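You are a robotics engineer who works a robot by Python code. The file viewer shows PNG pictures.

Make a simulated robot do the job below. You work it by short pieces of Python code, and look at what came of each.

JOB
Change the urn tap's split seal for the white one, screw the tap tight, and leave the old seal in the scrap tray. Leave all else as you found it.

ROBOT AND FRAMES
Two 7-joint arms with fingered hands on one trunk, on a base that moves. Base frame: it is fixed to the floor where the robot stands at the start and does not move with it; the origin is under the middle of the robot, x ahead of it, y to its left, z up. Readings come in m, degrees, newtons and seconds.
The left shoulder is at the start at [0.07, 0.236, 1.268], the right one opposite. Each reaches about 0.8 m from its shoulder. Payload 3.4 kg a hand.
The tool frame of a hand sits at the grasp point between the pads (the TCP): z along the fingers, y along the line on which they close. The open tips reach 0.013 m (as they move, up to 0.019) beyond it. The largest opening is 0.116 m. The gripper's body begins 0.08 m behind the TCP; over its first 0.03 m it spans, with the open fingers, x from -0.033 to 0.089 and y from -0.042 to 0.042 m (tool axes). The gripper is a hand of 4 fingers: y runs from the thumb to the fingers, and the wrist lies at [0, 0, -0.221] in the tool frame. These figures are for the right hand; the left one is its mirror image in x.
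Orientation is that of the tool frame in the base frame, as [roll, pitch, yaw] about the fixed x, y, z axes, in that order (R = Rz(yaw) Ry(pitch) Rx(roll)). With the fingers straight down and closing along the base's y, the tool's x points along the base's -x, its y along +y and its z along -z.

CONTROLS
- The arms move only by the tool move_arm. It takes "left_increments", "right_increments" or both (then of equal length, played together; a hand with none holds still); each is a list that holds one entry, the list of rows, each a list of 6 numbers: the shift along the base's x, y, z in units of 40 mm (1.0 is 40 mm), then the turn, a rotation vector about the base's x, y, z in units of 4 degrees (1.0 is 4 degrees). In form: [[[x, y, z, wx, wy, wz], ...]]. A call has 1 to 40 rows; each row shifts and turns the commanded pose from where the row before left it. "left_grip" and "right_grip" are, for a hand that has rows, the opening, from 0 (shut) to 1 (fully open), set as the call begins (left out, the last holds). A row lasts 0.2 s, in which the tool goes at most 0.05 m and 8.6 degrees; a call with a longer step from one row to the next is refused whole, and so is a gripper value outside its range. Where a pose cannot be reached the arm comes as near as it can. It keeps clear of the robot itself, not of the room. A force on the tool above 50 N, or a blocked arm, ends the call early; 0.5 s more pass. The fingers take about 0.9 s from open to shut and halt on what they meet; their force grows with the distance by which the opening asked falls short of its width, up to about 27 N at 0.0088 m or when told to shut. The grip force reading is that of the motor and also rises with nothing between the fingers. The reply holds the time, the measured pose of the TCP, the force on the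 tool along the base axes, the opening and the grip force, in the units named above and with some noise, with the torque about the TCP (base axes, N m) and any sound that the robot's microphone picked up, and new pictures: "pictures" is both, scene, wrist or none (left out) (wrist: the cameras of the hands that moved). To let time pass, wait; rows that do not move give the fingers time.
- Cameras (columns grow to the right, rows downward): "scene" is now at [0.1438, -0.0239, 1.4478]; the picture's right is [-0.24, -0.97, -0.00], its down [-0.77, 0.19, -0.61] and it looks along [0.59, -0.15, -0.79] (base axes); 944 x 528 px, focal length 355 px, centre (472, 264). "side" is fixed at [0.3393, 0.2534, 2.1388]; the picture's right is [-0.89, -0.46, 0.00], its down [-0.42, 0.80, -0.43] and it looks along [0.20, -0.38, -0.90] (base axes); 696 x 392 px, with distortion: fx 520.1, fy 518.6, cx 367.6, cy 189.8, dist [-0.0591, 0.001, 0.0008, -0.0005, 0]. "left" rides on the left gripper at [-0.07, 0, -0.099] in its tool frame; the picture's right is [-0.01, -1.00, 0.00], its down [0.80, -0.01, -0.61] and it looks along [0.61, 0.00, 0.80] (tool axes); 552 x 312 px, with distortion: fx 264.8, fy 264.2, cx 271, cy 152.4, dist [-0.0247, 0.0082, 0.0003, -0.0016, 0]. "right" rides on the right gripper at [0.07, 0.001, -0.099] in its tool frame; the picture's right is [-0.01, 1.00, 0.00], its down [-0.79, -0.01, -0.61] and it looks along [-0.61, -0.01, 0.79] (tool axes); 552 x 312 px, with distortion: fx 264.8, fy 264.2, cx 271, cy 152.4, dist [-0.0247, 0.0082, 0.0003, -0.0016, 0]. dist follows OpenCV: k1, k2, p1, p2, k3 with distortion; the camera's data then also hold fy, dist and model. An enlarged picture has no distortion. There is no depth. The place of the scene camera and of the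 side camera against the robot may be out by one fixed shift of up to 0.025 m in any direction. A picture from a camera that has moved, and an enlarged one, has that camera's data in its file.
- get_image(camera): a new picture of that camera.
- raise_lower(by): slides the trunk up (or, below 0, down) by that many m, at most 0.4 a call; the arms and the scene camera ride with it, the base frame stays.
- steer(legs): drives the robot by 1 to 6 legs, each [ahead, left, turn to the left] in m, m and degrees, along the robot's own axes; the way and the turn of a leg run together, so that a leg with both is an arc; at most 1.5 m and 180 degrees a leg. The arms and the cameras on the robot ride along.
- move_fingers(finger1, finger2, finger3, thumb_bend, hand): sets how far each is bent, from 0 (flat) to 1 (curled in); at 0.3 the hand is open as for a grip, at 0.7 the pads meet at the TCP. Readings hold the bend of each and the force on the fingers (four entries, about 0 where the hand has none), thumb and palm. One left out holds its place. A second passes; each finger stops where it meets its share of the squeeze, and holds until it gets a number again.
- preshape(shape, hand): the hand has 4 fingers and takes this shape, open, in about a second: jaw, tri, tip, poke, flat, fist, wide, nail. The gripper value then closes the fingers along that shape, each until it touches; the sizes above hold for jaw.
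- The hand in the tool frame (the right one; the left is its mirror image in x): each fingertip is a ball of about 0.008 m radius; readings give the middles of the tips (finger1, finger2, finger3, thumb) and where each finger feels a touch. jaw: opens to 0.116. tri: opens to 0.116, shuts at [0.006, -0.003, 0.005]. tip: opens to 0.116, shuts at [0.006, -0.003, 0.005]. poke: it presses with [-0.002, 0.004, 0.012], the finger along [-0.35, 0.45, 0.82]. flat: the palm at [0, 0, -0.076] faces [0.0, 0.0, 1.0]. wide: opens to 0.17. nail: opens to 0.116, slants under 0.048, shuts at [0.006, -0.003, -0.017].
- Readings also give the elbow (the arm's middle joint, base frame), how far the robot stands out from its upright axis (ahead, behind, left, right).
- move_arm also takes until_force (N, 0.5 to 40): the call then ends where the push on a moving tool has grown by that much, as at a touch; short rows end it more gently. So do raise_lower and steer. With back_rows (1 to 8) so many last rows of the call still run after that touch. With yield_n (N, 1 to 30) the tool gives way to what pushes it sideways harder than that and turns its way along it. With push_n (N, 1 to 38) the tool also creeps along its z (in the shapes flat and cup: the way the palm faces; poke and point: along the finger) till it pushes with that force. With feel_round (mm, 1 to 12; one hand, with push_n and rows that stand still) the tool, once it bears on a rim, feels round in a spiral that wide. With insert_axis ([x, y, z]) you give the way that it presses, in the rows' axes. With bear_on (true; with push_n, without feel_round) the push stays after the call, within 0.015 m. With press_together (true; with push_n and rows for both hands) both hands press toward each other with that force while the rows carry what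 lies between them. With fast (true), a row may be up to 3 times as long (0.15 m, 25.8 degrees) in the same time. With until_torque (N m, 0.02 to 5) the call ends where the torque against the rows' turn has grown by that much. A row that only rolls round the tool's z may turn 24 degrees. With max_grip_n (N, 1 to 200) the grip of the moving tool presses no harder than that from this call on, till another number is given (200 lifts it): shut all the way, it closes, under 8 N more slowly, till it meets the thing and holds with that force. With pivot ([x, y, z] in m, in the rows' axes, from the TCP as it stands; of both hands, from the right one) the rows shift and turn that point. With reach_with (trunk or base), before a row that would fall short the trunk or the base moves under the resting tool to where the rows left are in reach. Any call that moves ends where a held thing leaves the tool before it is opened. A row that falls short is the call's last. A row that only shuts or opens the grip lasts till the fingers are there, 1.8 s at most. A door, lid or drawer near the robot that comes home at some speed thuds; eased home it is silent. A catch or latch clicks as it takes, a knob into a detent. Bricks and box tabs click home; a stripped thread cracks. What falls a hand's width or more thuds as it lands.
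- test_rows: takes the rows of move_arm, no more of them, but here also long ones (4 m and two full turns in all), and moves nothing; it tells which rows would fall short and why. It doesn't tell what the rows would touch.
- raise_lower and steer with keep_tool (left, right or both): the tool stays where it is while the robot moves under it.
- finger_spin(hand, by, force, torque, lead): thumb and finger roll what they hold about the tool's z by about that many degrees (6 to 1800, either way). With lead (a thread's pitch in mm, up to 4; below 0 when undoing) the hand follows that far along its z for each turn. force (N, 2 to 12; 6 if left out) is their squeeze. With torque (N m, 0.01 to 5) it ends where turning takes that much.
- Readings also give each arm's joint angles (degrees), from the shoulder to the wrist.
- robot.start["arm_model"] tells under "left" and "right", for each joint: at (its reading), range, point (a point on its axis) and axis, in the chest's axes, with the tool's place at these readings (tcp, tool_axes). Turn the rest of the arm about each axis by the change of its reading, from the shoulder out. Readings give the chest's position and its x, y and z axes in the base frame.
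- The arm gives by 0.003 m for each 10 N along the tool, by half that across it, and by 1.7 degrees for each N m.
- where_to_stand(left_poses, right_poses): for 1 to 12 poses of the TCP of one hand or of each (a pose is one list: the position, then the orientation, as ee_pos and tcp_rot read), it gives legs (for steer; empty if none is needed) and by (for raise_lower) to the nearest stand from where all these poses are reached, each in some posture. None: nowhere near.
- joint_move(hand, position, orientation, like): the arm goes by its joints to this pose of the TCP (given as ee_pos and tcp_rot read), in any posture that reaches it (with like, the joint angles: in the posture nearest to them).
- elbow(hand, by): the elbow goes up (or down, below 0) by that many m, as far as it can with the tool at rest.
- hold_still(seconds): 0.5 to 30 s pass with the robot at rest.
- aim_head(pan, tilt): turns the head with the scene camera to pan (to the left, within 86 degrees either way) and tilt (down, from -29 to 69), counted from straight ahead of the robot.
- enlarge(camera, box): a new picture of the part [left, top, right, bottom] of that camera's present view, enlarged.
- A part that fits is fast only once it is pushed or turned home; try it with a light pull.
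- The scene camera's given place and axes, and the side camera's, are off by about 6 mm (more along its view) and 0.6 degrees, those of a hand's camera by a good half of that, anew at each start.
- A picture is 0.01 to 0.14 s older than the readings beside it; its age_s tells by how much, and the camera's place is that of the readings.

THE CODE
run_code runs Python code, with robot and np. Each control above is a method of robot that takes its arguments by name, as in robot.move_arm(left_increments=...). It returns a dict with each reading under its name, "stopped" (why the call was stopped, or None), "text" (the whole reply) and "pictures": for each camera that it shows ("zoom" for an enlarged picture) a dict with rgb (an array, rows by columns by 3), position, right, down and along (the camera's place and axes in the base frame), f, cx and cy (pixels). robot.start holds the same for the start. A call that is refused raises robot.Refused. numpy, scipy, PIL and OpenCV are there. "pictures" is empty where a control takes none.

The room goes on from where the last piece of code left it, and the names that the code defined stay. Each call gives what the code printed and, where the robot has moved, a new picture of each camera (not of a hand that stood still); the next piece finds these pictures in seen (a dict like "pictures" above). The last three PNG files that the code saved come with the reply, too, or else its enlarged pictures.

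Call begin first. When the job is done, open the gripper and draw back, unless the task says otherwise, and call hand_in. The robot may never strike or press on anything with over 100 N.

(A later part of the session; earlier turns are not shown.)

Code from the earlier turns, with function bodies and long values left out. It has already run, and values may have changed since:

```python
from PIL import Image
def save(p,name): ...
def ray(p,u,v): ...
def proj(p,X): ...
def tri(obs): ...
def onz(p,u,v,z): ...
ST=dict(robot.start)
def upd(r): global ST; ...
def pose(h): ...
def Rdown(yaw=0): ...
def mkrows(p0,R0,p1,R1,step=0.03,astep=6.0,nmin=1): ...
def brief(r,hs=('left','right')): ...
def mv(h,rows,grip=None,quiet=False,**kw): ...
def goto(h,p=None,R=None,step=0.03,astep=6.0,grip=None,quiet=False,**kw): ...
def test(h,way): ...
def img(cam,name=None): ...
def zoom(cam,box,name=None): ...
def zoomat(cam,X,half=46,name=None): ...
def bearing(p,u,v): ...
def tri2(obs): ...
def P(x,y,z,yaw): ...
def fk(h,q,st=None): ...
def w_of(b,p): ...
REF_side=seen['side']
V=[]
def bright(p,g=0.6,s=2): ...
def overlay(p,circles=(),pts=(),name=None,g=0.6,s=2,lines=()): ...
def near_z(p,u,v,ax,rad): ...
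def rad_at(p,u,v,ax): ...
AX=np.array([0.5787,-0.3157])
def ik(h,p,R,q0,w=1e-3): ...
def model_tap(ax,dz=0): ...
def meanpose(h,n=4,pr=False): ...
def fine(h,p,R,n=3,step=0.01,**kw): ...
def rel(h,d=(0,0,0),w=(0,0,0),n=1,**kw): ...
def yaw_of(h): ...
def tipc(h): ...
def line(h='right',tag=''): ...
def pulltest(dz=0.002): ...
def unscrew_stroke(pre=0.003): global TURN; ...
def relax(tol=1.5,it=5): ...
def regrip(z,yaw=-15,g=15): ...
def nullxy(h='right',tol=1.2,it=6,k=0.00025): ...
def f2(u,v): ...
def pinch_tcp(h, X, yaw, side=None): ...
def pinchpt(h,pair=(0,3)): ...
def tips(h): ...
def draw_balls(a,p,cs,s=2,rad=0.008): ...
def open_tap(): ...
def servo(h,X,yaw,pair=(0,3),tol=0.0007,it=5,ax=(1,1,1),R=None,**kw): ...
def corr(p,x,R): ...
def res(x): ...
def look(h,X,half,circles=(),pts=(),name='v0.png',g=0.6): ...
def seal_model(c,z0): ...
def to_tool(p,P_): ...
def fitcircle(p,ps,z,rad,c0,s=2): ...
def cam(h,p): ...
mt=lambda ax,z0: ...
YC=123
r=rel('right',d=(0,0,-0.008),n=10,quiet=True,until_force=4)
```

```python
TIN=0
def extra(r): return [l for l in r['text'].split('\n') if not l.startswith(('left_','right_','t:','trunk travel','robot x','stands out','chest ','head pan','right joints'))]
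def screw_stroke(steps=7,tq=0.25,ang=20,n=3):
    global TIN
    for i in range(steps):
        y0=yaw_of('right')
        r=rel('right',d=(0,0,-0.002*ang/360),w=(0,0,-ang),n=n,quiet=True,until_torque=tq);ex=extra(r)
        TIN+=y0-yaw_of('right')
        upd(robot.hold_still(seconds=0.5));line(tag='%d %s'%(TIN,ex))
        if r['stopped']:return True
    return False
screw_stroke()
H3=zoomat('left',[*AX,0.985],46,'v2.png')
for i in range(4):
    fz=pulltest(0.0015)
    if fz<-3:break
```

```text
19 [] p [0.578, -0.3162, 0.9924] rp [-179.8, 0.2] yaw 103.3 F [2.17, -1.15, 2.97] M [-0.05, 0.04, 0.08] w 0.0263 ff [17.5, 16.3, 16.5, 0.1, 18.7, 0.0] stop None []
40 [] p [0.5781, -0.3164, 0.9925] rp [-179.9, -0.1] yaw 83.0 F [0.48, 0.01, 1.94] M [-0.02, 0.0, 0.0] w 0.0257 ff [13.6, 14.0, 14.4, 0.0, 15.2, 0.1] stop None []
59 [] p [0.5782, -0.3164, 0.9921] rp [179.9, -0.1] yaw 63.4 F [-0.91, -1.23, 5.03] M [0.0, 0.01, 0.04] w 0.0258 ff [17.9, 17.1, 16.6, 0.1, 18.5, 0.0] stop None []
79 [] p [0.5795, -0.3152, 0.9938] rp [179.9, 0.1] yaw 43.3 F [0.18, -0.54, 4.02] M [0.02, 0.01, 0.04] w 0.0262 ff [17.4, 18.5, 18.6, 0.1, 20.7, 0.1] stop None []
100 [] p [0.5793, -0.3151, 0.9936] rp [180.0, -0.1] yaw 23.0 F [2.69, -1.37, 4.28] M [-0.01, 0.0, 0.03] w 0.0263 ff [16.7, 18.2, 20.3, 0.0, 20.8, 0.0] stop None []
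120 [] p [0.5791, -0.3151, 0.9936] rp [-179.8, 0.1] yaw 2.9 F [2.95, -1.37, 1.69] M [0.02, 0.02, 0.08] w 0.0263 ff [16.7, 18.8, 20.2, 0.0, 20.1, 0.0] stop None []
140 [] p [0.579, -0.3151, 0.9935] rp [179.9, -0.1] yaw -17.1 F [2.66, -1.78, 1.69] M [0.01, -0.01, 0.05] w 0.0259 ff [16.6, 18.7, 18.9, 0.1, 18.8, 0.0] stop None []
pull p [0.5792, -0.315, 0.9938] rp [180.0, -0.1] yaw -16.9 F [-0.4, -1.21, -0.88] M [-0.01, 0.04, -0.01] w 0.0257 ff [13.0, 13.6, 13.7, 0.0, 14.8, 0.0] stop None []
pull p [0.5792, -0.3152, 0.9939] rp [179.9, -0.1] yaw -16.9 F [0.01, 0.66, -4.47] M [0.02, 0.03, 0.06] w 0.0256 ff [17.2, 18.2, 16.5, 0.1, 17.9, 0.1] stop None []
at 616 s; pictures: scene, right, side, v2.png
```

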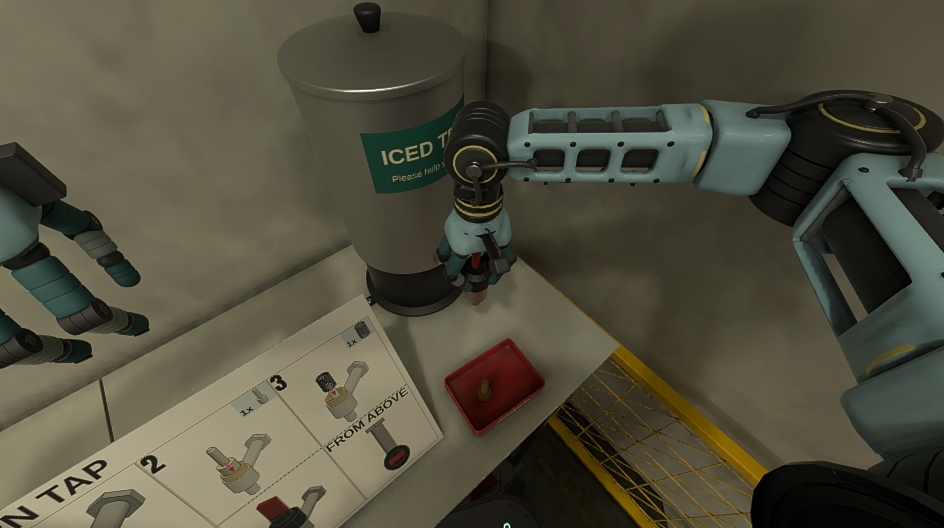

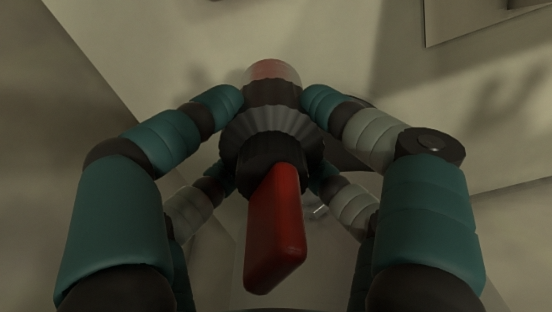

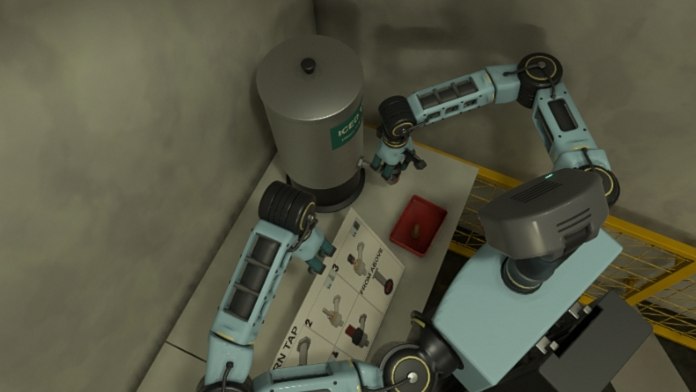

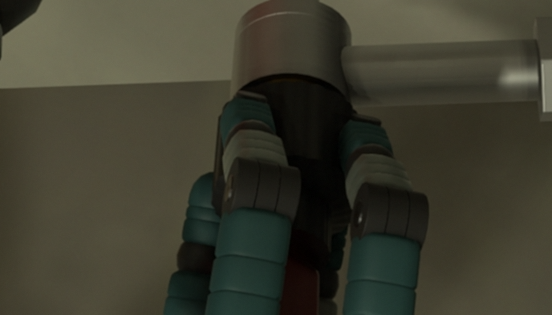

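```python
def zgrip(): return 0.9925-0.002*TIN/360
for k in range(3):
    relax()
    regrip(zgrip(),yaw=125)
    rel('right',d=(0,0,-0.001),n=1,quiet=True)
    if screw_stroke(steps=4,ang=35,n=5):break
H3=zoomat('left',[*AX,0.985],46,'v2.png')
```

```text
relaxed p [0.5791, -0.3153, 0.9936] rp [179.9, 0.0] yaw -16.9 F [0.36, -0.25, 1.4] M [0.0, 0.02, 0.02] w 0.0262 ff [13.7, 14.7, 13.4, 0.0, 14.5, 0.0] stop None []
grip p [0.5796, -0.3171, 0.9907] rp [-179.9, 0.1] yaw 125.4 F [-0.73, -0.52, 0.21] M [0.05, 0.03, 0.02] w 0.0258 ff [10.6, 11.7, 12.0, 0.1, 10.2, 0.1] stop None []
[ 0.5792 -0.3173  0.9868]
175 [] p [0.5796, -0.3164, 0.99] rp [-179.8, -0.2] yaw 90.1 F [-0.58, 0.72, 0.17] M [0.06, -0.01, 0.05] w 0.0266 ff [12.5, 15.5, 14.8, 0.0, 13.2, 0.0] stop None []
210 [] p [0.5784, -0.3162, 0.9907] rp [-179.9, -0.1] yaw 55.3 F [-2.52, 0.39, 0.32] M [0.05, 0.01, 0.03] w 0.0266 ff [14.3, 15.9, 14.0, 0.1, 13.2, 0.0] stop None []
245 [] p [0.5773, -0.3171, 0.9907] rp [179.9, -0.1] yaw 20.2 F [-6.38, 1.83, -0.03] M [0.07, 0.02, 0.06] w 0.0261 ff [16.5, 15.3, 13.4, 0.0, 14.1, 0.0] stop None []
280 [] p [0.5782, -0.3156, 0.9898] rp [-179.9, -0.5] yaw -14.8 F [-4.65, 3.39, 0.13] M [-0.01, 0.0, 0.05] w 0.026 ff [16.5, 14.6, 13.4, 0.0, 12.5, 0.1] stop None []
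relaxed p [0.5782, -0.3157, 0.9898] rp [180.0, -0.5] yaw -14.8 F [-4.31, 3.48, 0.22] M [0.02, 0.0, 0.04] w 0.026 ff [17.0, 14.8, 14.4, 0.0, 12.6, 0.0] stop None []
grip p [0.5791, -0.3166, 0.9906] rp [-179.9, 0.1] yaw 124.8 F [0.32, -0.46, 0.11] M [0.02, 0.04, -0.01] w 0.0279 ff [13.4, 14.6, 14.7, 0.0, 11.7, 0.0] stop None []
[ 0.5796 -0.3164  0.9867]
315 [] p [0.5786, -0.3166, 0.9889] rp [179.8, 0.2] yaw 89.9 F [-3.24, -0.45, 1.3] M [0.01, 0.0, 0.04] w 0.028 ff [15.2, 15.9, 14.8, 0.1, 11.4, 0.0] stop None []
349 [] p [0.5782, -0.3161, 0.9888] rp [179.6, 0.3] yaw 55.2 F [-4.03, 0.16, 0.27] M [0.04, 0.0, 0.05] w 0.028 ff [15.3, 15.2, 14.5, 0.0, 11.8, 0.0] stop None []
384 [] p [0.5774, -0.3149, 0.9904] rp [179.9, 0.1] yaw 20.1 F [-4.14, 3.28, -0.23] M [0.04, 0.03, 0.03] w 0.0271 ff [15.4, 15.7, 15.0, 0.0, 11.7, 0.0] stop None []
419 [] p [0.5776, -0.3137, 0.9907] rp [179.7, -0.1] yaw -14.8 F [-4.15, 3.35, 0.3] M [0.01, 0.0, 0.0] w 0.0271 ff [14.9, 14.9, 15.4, 0.0, 13.1, 0.1] stop None []
relaxed p [0.5776, -0.3137, 0.9907] rp [179.7, -0.1] yaw -14.8 F [-4.27, 2.48, -0.27] M [0.02, 0.02, 0.05] w 0.0271 ff [14.9, 14.9, 15.4, 0.0, 13.0, 0.0] stop None []
grip p [0.5796, -0.316, 0.9896] rp [179.9, 0.2] yaw 124.9 F [0.44, 1.12, -0.1] M [0.0, -0.01, 0.03] w 0.025 ff [13.5, 13.6, 12.1, 0.0, 12.4, 0.0] stop None []
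[ 0.579  -0.316   0.9856]
454 [] p [0.5794, -0.3163, 0.9893] rp [180.0, 0.0] yaw 90.3 F [-2.55, 0.45, 0.16] M [0.07, 0.04, 0.05] w 0.0246 ff [15.8, 16.5, 13.7, 0.1, 14.0, 0.1] stop None []
489 [] p [0.5778, -0.3167, 0.9892] rp [-179.8, -0.2] yaw 55.1 F [-4.44, 0.14, 0.91] M [0.09, 0.08, 0.06] w 0.0244 ff [16.8, 16.3, 13.8, 0.0, 14.3, 0.0] stop None []
524 [] p [0.5787, -0.3164, 0.9886] rp [-179.8, -0.3] yaw 20.2 F [-4.18, 3.59, -0.04] M [0.12, -0.02, 0.05] w 0.0241 ff [17.7, 16.0, 14.0, 0.1, 13.6, 0.1] stop None []
559 [] p [0.5783, -0.3151, 0.9882] rp [-179.9, -0.4] yaw -14.9 F [-4.28, 3.68, 0.08] M [0.07, -0.07, 0.05] w 0.0241 ff [17.6, 15.5, 14.2, 0.0, 15.2, 0.0] stop None []
at 674 s; pictures: scene, right, side, v2.png
```

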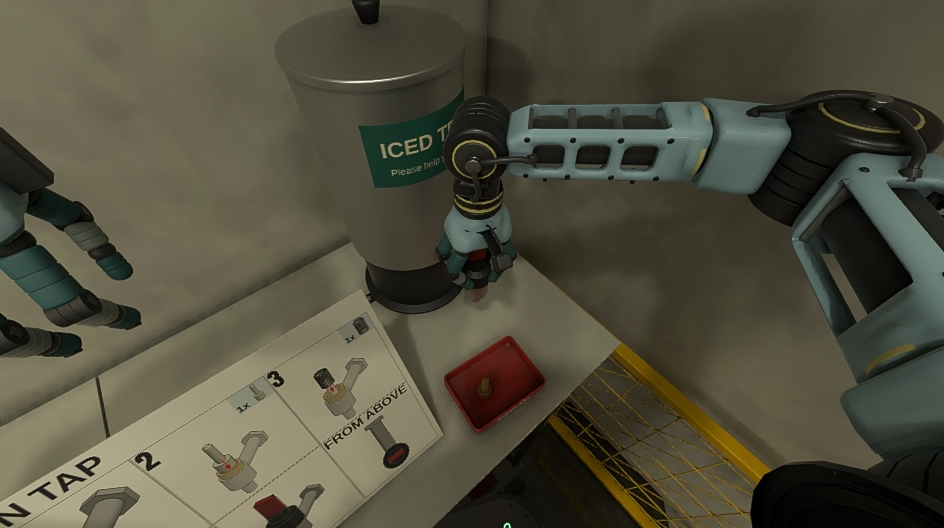

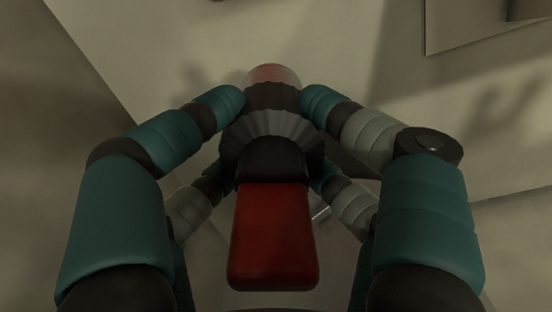

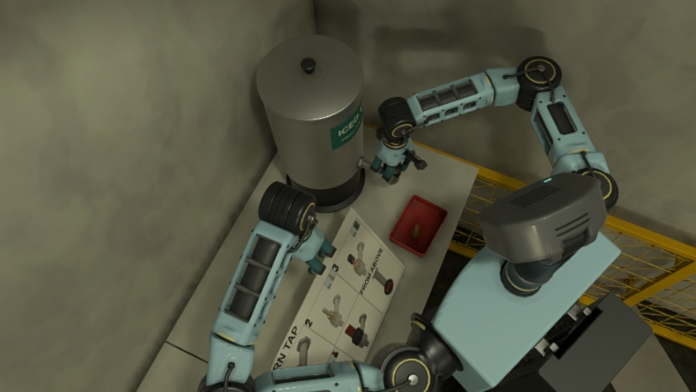

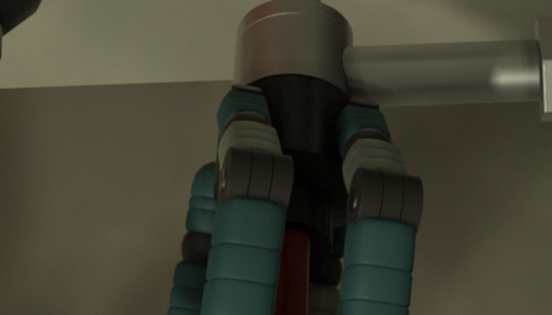

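```python
for k in range(3):
    relax()
    regrip(zgrip(),yaw=125)
    rel('right',d=(0,0,-0.0005),n=1,quiet=True)
    if screw_stroke(steps=4,ang=35,n=5):break
H3=zoomat('left',[*AX,0.985],46,'v2.png')
```

```text
relaxed p [0.5783, -0.315, 0.9882] rp [-179.9, -0.4] yaw -14.9 F [-3.7, 3.42, 0.18] M [0.05, -0.07, 0.01] w 0.0242 ff [18.3, 15.3, 14.8, 0.1, 15.3, 0.1] stop None []
grip p [0.5808, -0.3158, 0.9892] rp [179.9, 0.0] yaw 125.3 F [-0.67, -0.13, -0.2] M [0.02, 0.03, 0.05] w 0.0268 ff [11.6, 14.4, 13.5, 0.1, 13.1, 0.0] stop None []
[ 0.5804 -0.3164  0.9849]
594 [] p [0.5797, -0.3159, 0.9888] rp [179.8, 0.0] yaw 90.3 F [1.55, -2.6, 0.36] M [0.04, -0.01, 0.04] w 0.0268 ff [12.8, 14.5, 14.1, 0.0, 15.4, 0.0] stop None []
629 [] p [0.5794, -0.3161, 0.9877] rp [180.0, -0.1] yaw 55.7 F [-1.18, -2.02, 0.06] M [0.05, 0.0, 0.05] w 0.0267 ff [13.0, 15.1, 13.9, 0.0, 14.8, 0.0] stop None []
664 [] p [0.5773, -0.3161, 0.9879] rp [179.9, -0.4] yaw 20.3 F [-3.83, -3.04, 0.1] M [-0.07, 0.0, 0.04] w 0.026 ff [13.5, 13.9, 14.1, 0.0, 14.9, 0.0] stop None []
699 [] p [0.5772, -0.3159, 0.9877] rp [180.0, -0.2] yaw -14.5 F [-6.04, 1.07, 0.29] M [-0.03, 0.05, 0.06] w 0.0258 ff [14.2, 14.0, 13.3, 0.0, 15.4, 0.1] stop None []
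relaxed p [0.5772, -0.3159, 0.9877] rp [-179.9, -0.2] yaw -14.5 F [-6.09, 1.01, 0.17] M [-0.02, 0.01, 0.04] w 0.0258 ff [14.4, 14.0, 13.4, 0.0, 15.4, 0.0] stop None []
grip p [0.5785, -0.3154, 0.988] rp [179.9, 0.2] yaw 125.3 F [0.47, 1.14, -0.04] M [0.0, -0.02, -0.05] w 0.028 ff [11.7, 12.1, 11.3, 0.0, 12.3, 0.1] stop None []
[ 0.5786 -0.3151  0.9844]
734 [] p [0.5787, -0.3152, 0.988] rp [180.0, 0.0] yaw 90.0 F [2.28, 2.43, -0.27] M [0.03, -0.01, 0.03] w 0.0276 ff [13.0, 13.9, 14.6, 0.1, 14.2, 0.0] stop None []
769 [] p [0.5789, -0.315, 0.9878] rp [-179.9, -0.1] yaw 55.2 F [4.49, 1.81, 0.23] M [0.06, 0.03, 0.07] w 0.0276 ff [13.3, 14.1, 15.8, 0.0, 13.8, 0.0] stop None []
804 [] p [0.5783, -0.3147, 0.9882] rp [-179.7, 0.0] yaw 20.3 F [5.7, 0.43, 0.22] M [0.0, -0.05, 0.06] w 0.0275 ff [13.3, 15.1, 16.3, 0.0, 13.6, 0.0] stop None []
839 [] p [0.5786, -0.3152, 0.9881] rp [-179.9, 0.0] yaw -15.1 F [4.0, 0.91, 0.1] M [0.04, -0.03, 0.04] w 0.0269 ff [16.1, 16.1, 15.7, 0.0, 13.5, 0.0] stop None []
relaxed p [0.5786, -0.3152, 0.9881] rp [-179.9, 0.0] yaw -15.1 F [4.19, 0.74, -0.12] M [0.0, 0.01, 0.01] w 0.0269 ff [16.2, 16.1, 15.8, 0.0, 13.5, 0.1] stop None []
grip p [0.5795, -0.3164, 0.9875] rp [179.7, -0.3] yaw 125.2 F [0.46, 0.66, -0.15] M [0.04, 0.02, -0.01] w 0.0253 ff [8.4, 9.0, 9.2, 0.0, 8.4, 0.1] stop None []
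[ 0.5795 -0.3166  0.9832]
874 [] p [0.5786, -0.3168, 0.9889] rp [179.5, -0.2] yaw 90.2 F [-0.2, 0.88, 0.49] M [0.02, -0.02, 0.04] w 0.0252 ff [10.1, 11.3, 11.6, 0.1, 9.7, 0.0] stop None []
910 [] p [0.5782, -0.3166, 0.9888] rp [179.7, -0.3] yaw 54.9 F [-1.72, 1.62, -0.08] M [0.05, 0.03, 0.07] w 0.0245 ff [14.5, 15.6, 15.0, 0.0, 12.4, 0.0] stop None []
945 [] p [0.5773, -0.3154, 0.9873] rp [179.7, -0.3] yaw 19.8 F [-2.43, 2.58, -0.49] M [0.12, 0.01, 0.04] w 0.0249 ff [15.5, 16.2, 15.2, 0.1, 13.4, 0.0] stop None []
979 [] p [0.5777, -0.316, 0.9886] rp [179.9, -0.3] yaw -14.9 F [-4.8, 4.03, 0.15] M [0.11, 0.06, 0.01] w 0.0248 ff [16.6, 15.2, 14.9, 0.0, 14.1, 0.0] stop None []
at 730 s; pictures: scene, side, v2.png
```

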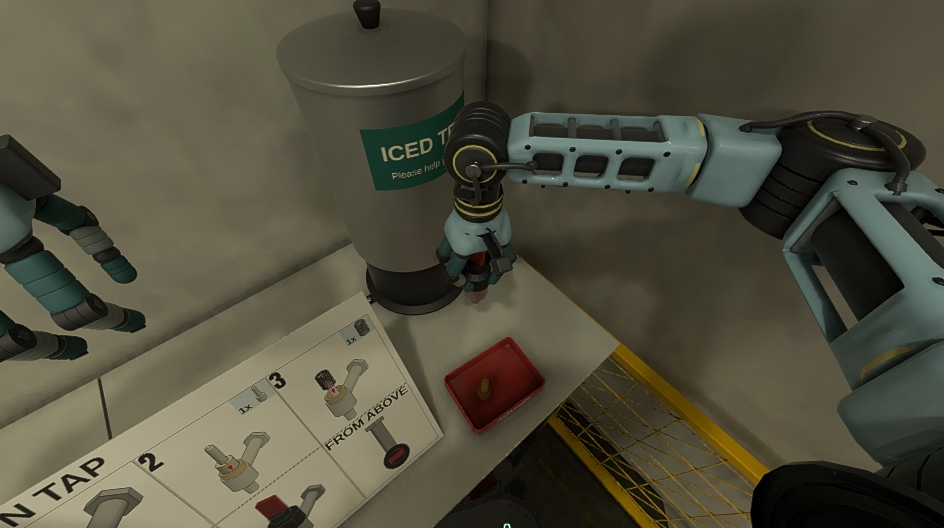

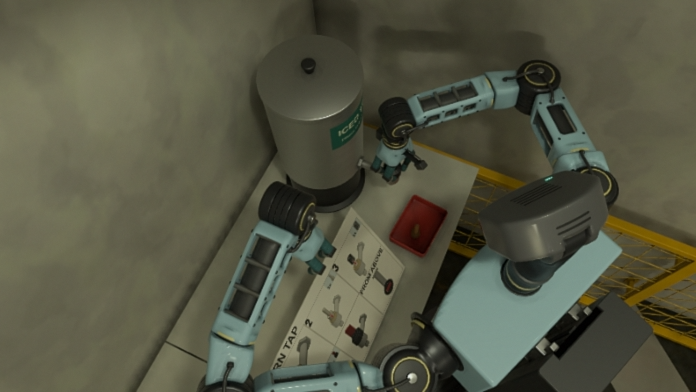

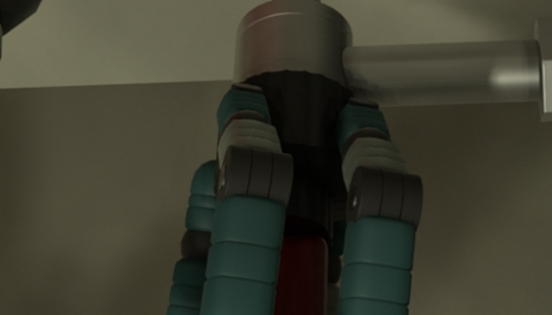

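```python
relax()
regrip(0.9865,yaw=128,g=200)
screw_stroke(steps=3,ang=20,n=4,tq=0.2)
for i in range(14):
    st=screw_stroke(steps=1,ang=4,n=2,tq=0.25)
    if st or ST['right_moment'][2]>0.36:break
img('right','v0.png');
```

```text
relaxed p [0.5777, -0.316, 0.9886] rp [179.9, -0.3] yaw -14.9 F [-4.84, 4.34, -0.28] M [0.03, 0.0, 0.02] w 0.0248 ff [16.5, 15.2, 14.8, 0.1, 13.9, 0.0] stop None []
grip p [0.5783, -0.3159, 0.9866] rp [179.6, -0.2] yaw 128.1 F [1.38, 1.7, -0.07] M [0.03, 0.06, 0.0] w 0.0271 ff [23.2, 25.4, 22.9, 0.0, 23.8, 0.1] stop None []
[ 0.5786 -0.3156  0.9829]
1000 [] p [0.5782, -0.3159, 0.9866] rp [179.7, -0.2] yaw 107.6 F [-0.46, 4.32, 0.18] M [0.06, 0.03, 0.05] w 0.027 ff [22.8, 26.6, 23.8, 0.0, 23.8, 0.1] stop None []
1019 [] p [0.5782, -0.3158, 0.9864] rp [179.4, -0.2] yaw 88.0 F [-1.98, 4.98, 0.04] M [0.07, 0.02, 0.11] w 0.0271 ff [25.0, 28.9, 25.2, 0.0, 23.3, 0.0] stop None []
1040 [] p [0.578, -0.3158, 0.9863] rp [179.7, 0.0] yaw 67.7 F [-0.34, 4.63, -0.12] M [0.02, 0.04, 0.04] w 0.0271 ff [24.8, 30.7, 26.9, 0.1, 27.8, 0.1] stop None []
1043 [] p [0.5775, -0.3169, 0.9854] rp [179.7, -0.2] yaw 64.1 F [-0.16, 4.68, 0.21] M [0.06, 0.05, 0.04] w 0.0271 ff [25.0, 29.7, 26.7, 0.0, 25.6, 0.1] stop None []
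1048 [] p [0.5775, -0.3168, 0.9854] rp [179.6, -0.4] yaw 59.7 F [0.13, 4.21, -0.42] M [0.06, 0.01, 0.07] w 0.0271 ff [25.2, 29.7, 26.7, 0.0, 25.5, 0.0] stop None []
1051 [] p [0.5775, -0.3168, 0.9855] rp [179.5, -0.3] yaw 55.9 F [-0.07, 4.34, -2.5] M [0.1, 0.0, 0.08] w 0.0271 ff [25.4, 29.4, 26.9, 0.0, 25.0, 0.0] stop None []
1055 [] p [0.5774, -0.3167, 0.9854] rp [179.6, -0.4] yaw 52.0 F [-0.37, 4.34, -2.51] M [0.05, -0.04, 0.07] w 0.0275 ff [26.9, 29.5, 27.9, 0.1, 25.3, 0.0] stop None []
1059 [] p [0.5774, -0.3168, 0.9854] rp [179.7, -0.5] yaw 48.1 F [-1.82, 5.47, -2.33] M [0.06, -0.01, 0.11] w 0.0275 ff [28.1, 31.3, 29.7, 0.0, 27.6, 0.0] stop None []
1063 [] p [0.5773, -0.3167, 0.9853] rp [179.9, -0.4] yaw 44.1 F [1.08, 6.59, 0.36] M [0.09, -0.04, 0.21] w 0.0275 ff [28.1, 31.4, 31.9, 0.0, 27.8, 0.0] stop None []
1067 [] p [0.5774, -0.3167, 0.9853] rp [179.5, -0.4] yaw 40.5 F [-2.23, 5.58, 0.13] M [0.04, -0.03, 0.27] w 0.0275 ff [30.3, 31.3, 31.4, 0.0, 27.5, 0.0] stop None []
1071 [] p [0.5773, -0.3166, 0.9853] rp [179.6, -0.4] yaw 36.2 F [-0.6, 4.5, 0.21] M [0.07, -0.03, 0.31] w 0.0272 ff [29.9, 30.7, 32.6, 0.0, 28.0, 0.1] stop None []
1074 [] p [0.5773, -0.3165, 0.9854] rp [179.8, -0.5] yaw 32.5 F [-0.45, 3.71, 0.1] M [-0.01, 0.0, 0.32] w 0.0264 ff [30.7, 29.4, 31.8, 0.0, 25.8, 0.0] stop None []
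1078 [] p [0.5774, -0.3165, 0.9854] rp [179.7, -0.2] yaw 28.5 F [-2.25, 5.55, -0.16] M [-0.03, 0.01, 0.34] w 0.0264 ff [31.9, 29.8, 31.1, 0.0, 25.5, 0.0] stop None []
1080 ['stopped in row 2 (right hand): the torque grew by the amount asked; the commanded pose is now the measured one'] p [0.5773, -0.3164, 0.9852] rp [179.6, -0.6] yaw 26.6 F [0.38, 0.82, 0.44] M [-0.03, -0.07, 0.48] w 0.0264 ff [33.1, 27.8, 35.5, 0.0, 26.6, 0.0] stop None []
at 764 s; pictures: scene, right, side, v0.png
```

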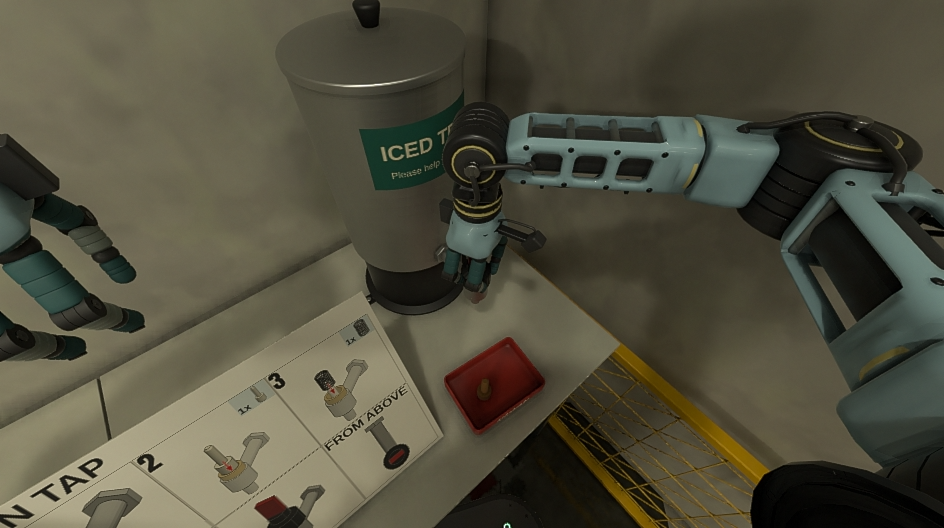

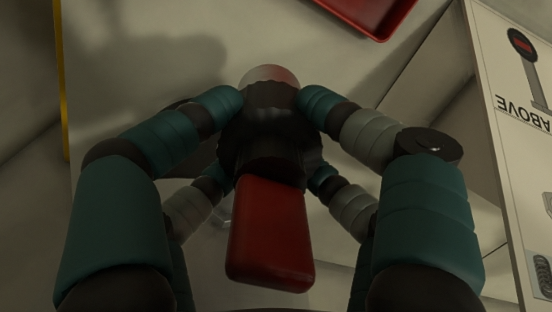

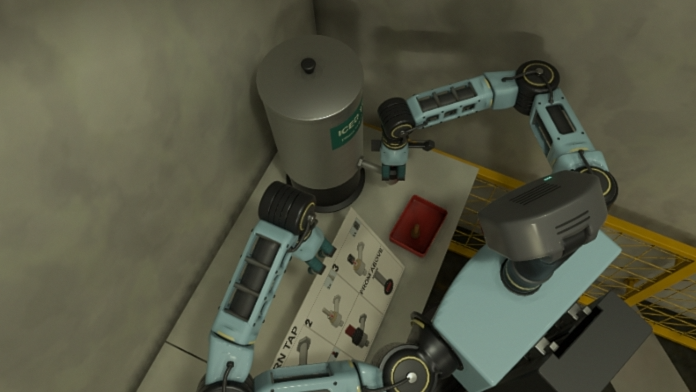

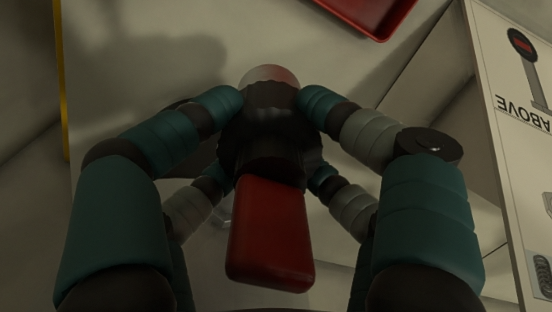

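```python
rel('right',n=1,grip=0.3,quiet=True);rel('right',n=1,grip=0.7,quiet=True);line()
rel('right',d=(0,0,0.11),n=10,quiet=True,until_force=4)
a=np.radians(65)
goto('right',[0.531,-0.3912,1.10],Rdown(65),grip=1.0,step=0.015,quiet=True)
goto('right',[0.531,-0.3912,1.032],Rdown(65),step=0.015,quiet=True);upd(robot.hold_still(seconds=1.0));line()
F1=zoomat('right',[0.57,-0.31,0.995],150)
overlay(F1,model_tap(AX),[[*AX,1.0505]],name='v0.png')
b=np.hstack([bright(V[2],s=1),bright(F1,s=1)]);Image.fromarray(b).save('v1.png')
zoomat('side',[*AX,1.0],45,'v2.png');
```

```text
p [0.577, -0.3169, 0.9854] rp [179.6, -0.6] yaw 25.8 F [0.17, -0.11, 0.01] M [-0.03, -0.01, 0.01] w 0.0823 ff [0.0, 0.0, 0.1, 0.0, 0.1, 0.0] stop None []
 p [0.5324, -0.3903, 1.0325] rp [-179.8, -0.2] yaw 64.8 F [-0.18, -0.02, 0.29] M [0.0, -0.01, 0.01] w 0.1158 ff [0.0, 0.0, 0.0, 0.1, 0.0, 0.0] stop None []
at 775 s; pictures: scene, right, side, v0.png, v1.png, v2.png
```

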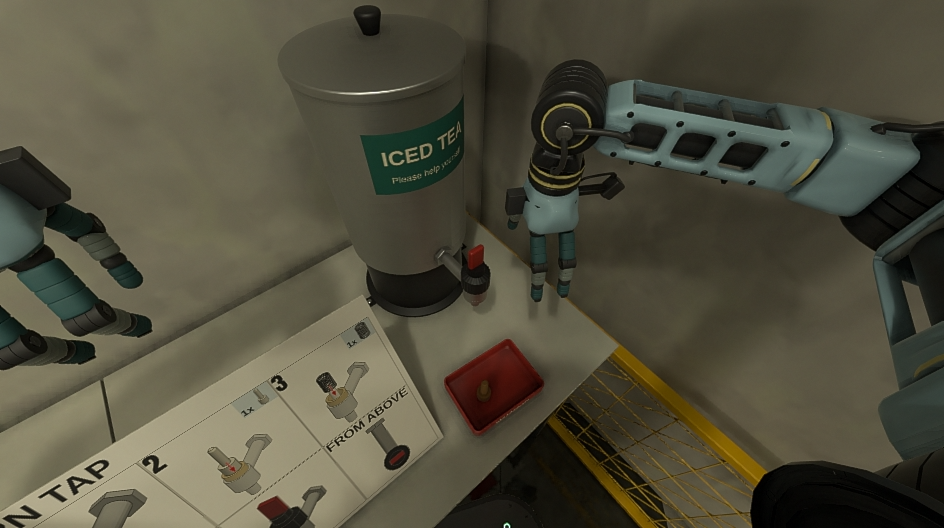

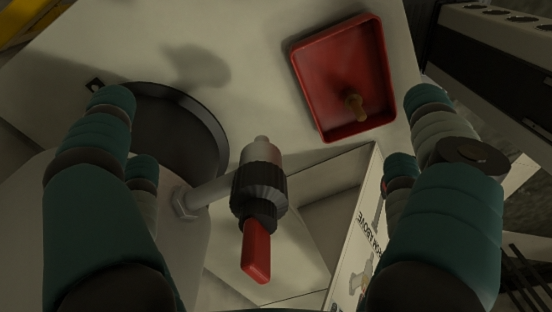

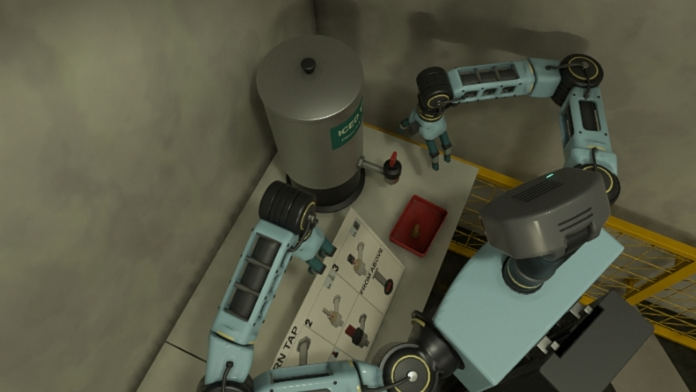

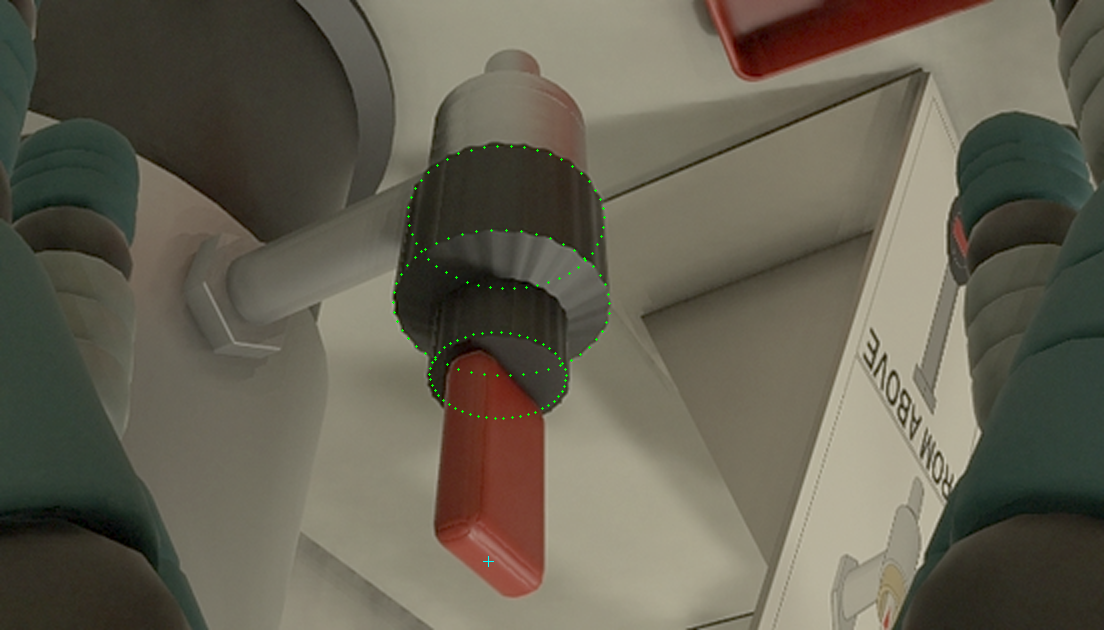

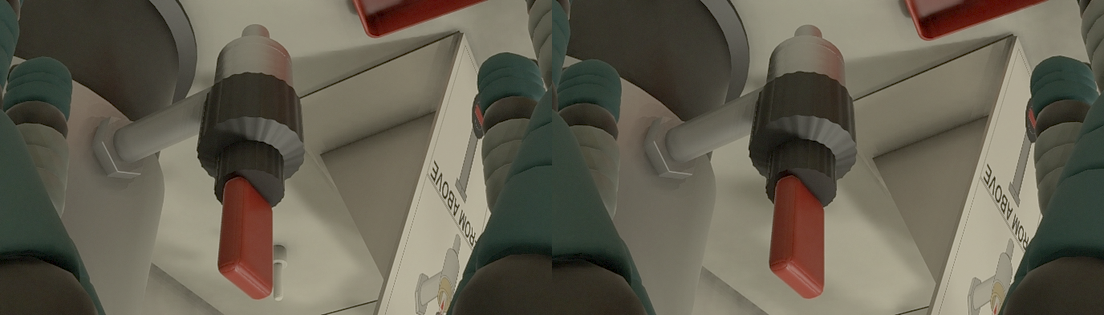

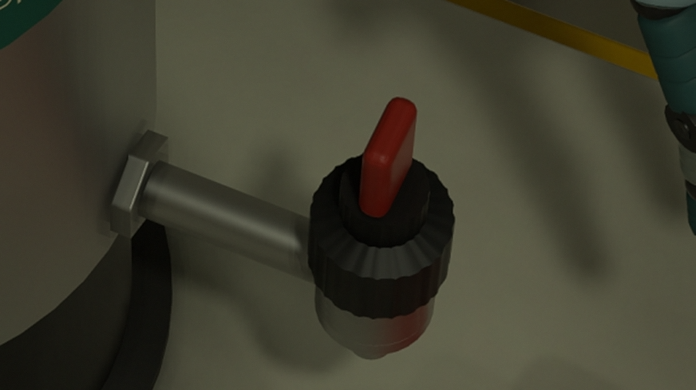

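```python
goto('right',[0.51,-0.39,1.15],Rdown(40),step=0.02,quiet=True)
goto('right',[0.47,-0.33,1.15],Rdown(10),step=0.02,quiet=True)
upd(robot.preshape(shape='jaw',hand='left'));rel('left',n=1,grip=1.0,quiet=True)
r=upd(robot.steer(legs=[[-0.22,0,0],[0,0,20]]));brief(r);print(r['robot x, y, heading'])
r=upd(robot.aim_head(pan=5,tilt=60))
s=img('side');Image.fromarray(np.vstack([REF_side['rgb'],s['rgb']]).astype(np.uint8)).save('v0.png')
zoom('side',[350,130,480,270],'v1.png');
```

```text
t=783.2 stop=None
 left p=[0.3401, 0.2395, 1.1917] rot=[179.8, -0.2, -69.9] F=[0.1, 0.4, 0.0] M=[-0.01, 0.01, 0.0] w=0.1159 gf=0.0 q=[103.1, 63.6, -74.6, 125.3, -68.6, 107.9, 86.5] elb=[0.1985, 0.4914, 1.3116]
 right p=[0.3402, -0.141, 1.1481] rot=[-179.9, -0.1, -150.1] F=[0.5, -1.1, 0.7] M=[-0.01, 0.02, -0.04] w=0.1158 gf=0.0 q=[94.8, 53.5, -74.4, 126.8, -75.8, 103.8, 135.1] elb=[0.2338, -0.4148, 1.29]
[-0.0139, 0.0251, -0.2]
at 784 s; pictures: scene, right, left, side, v0.png, v1.png
```

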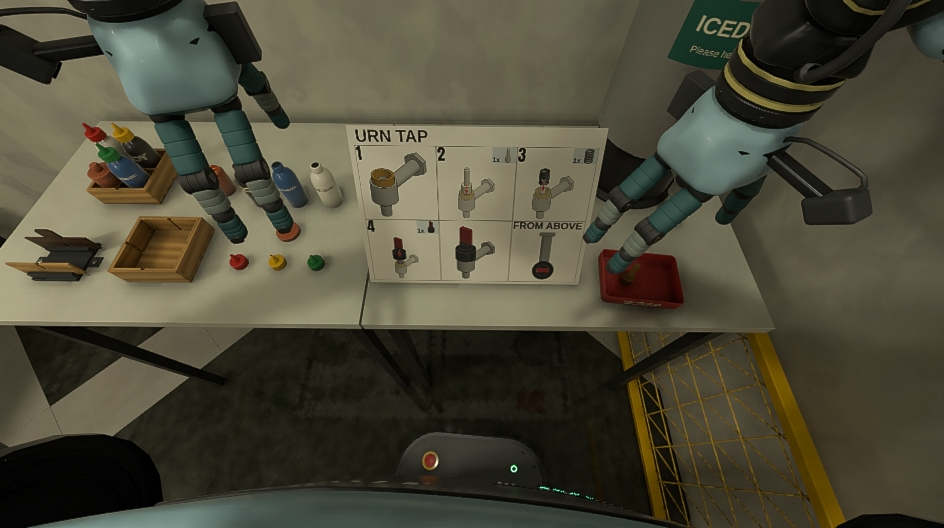

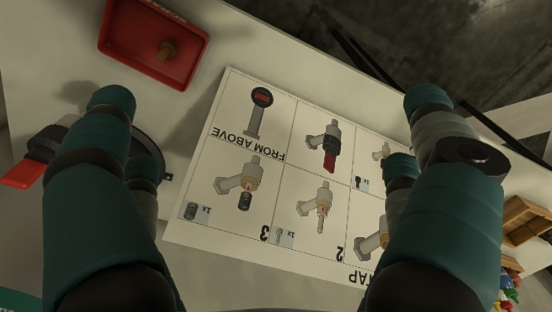

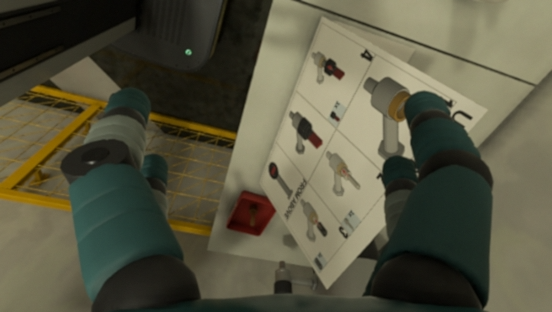

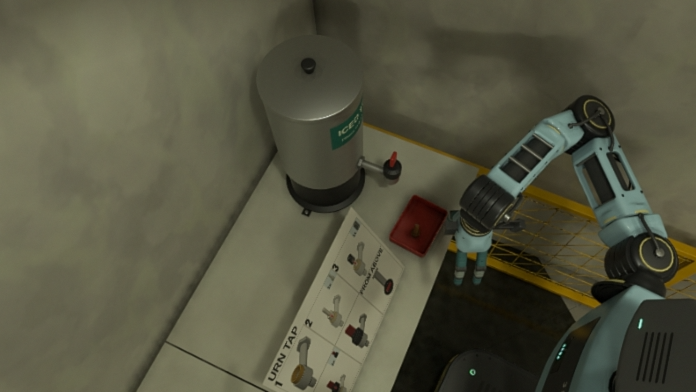

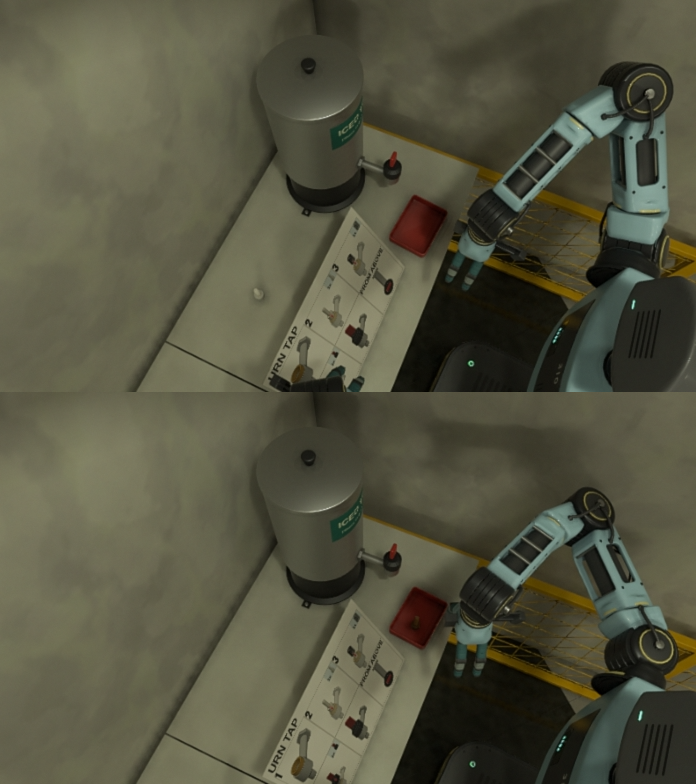

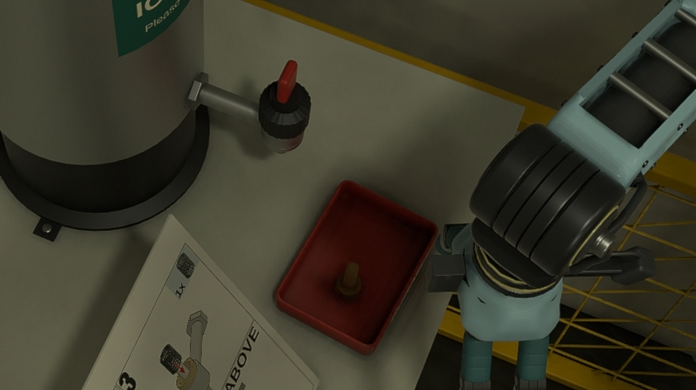

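Request:
hand_in()

```text
Handed in.
```

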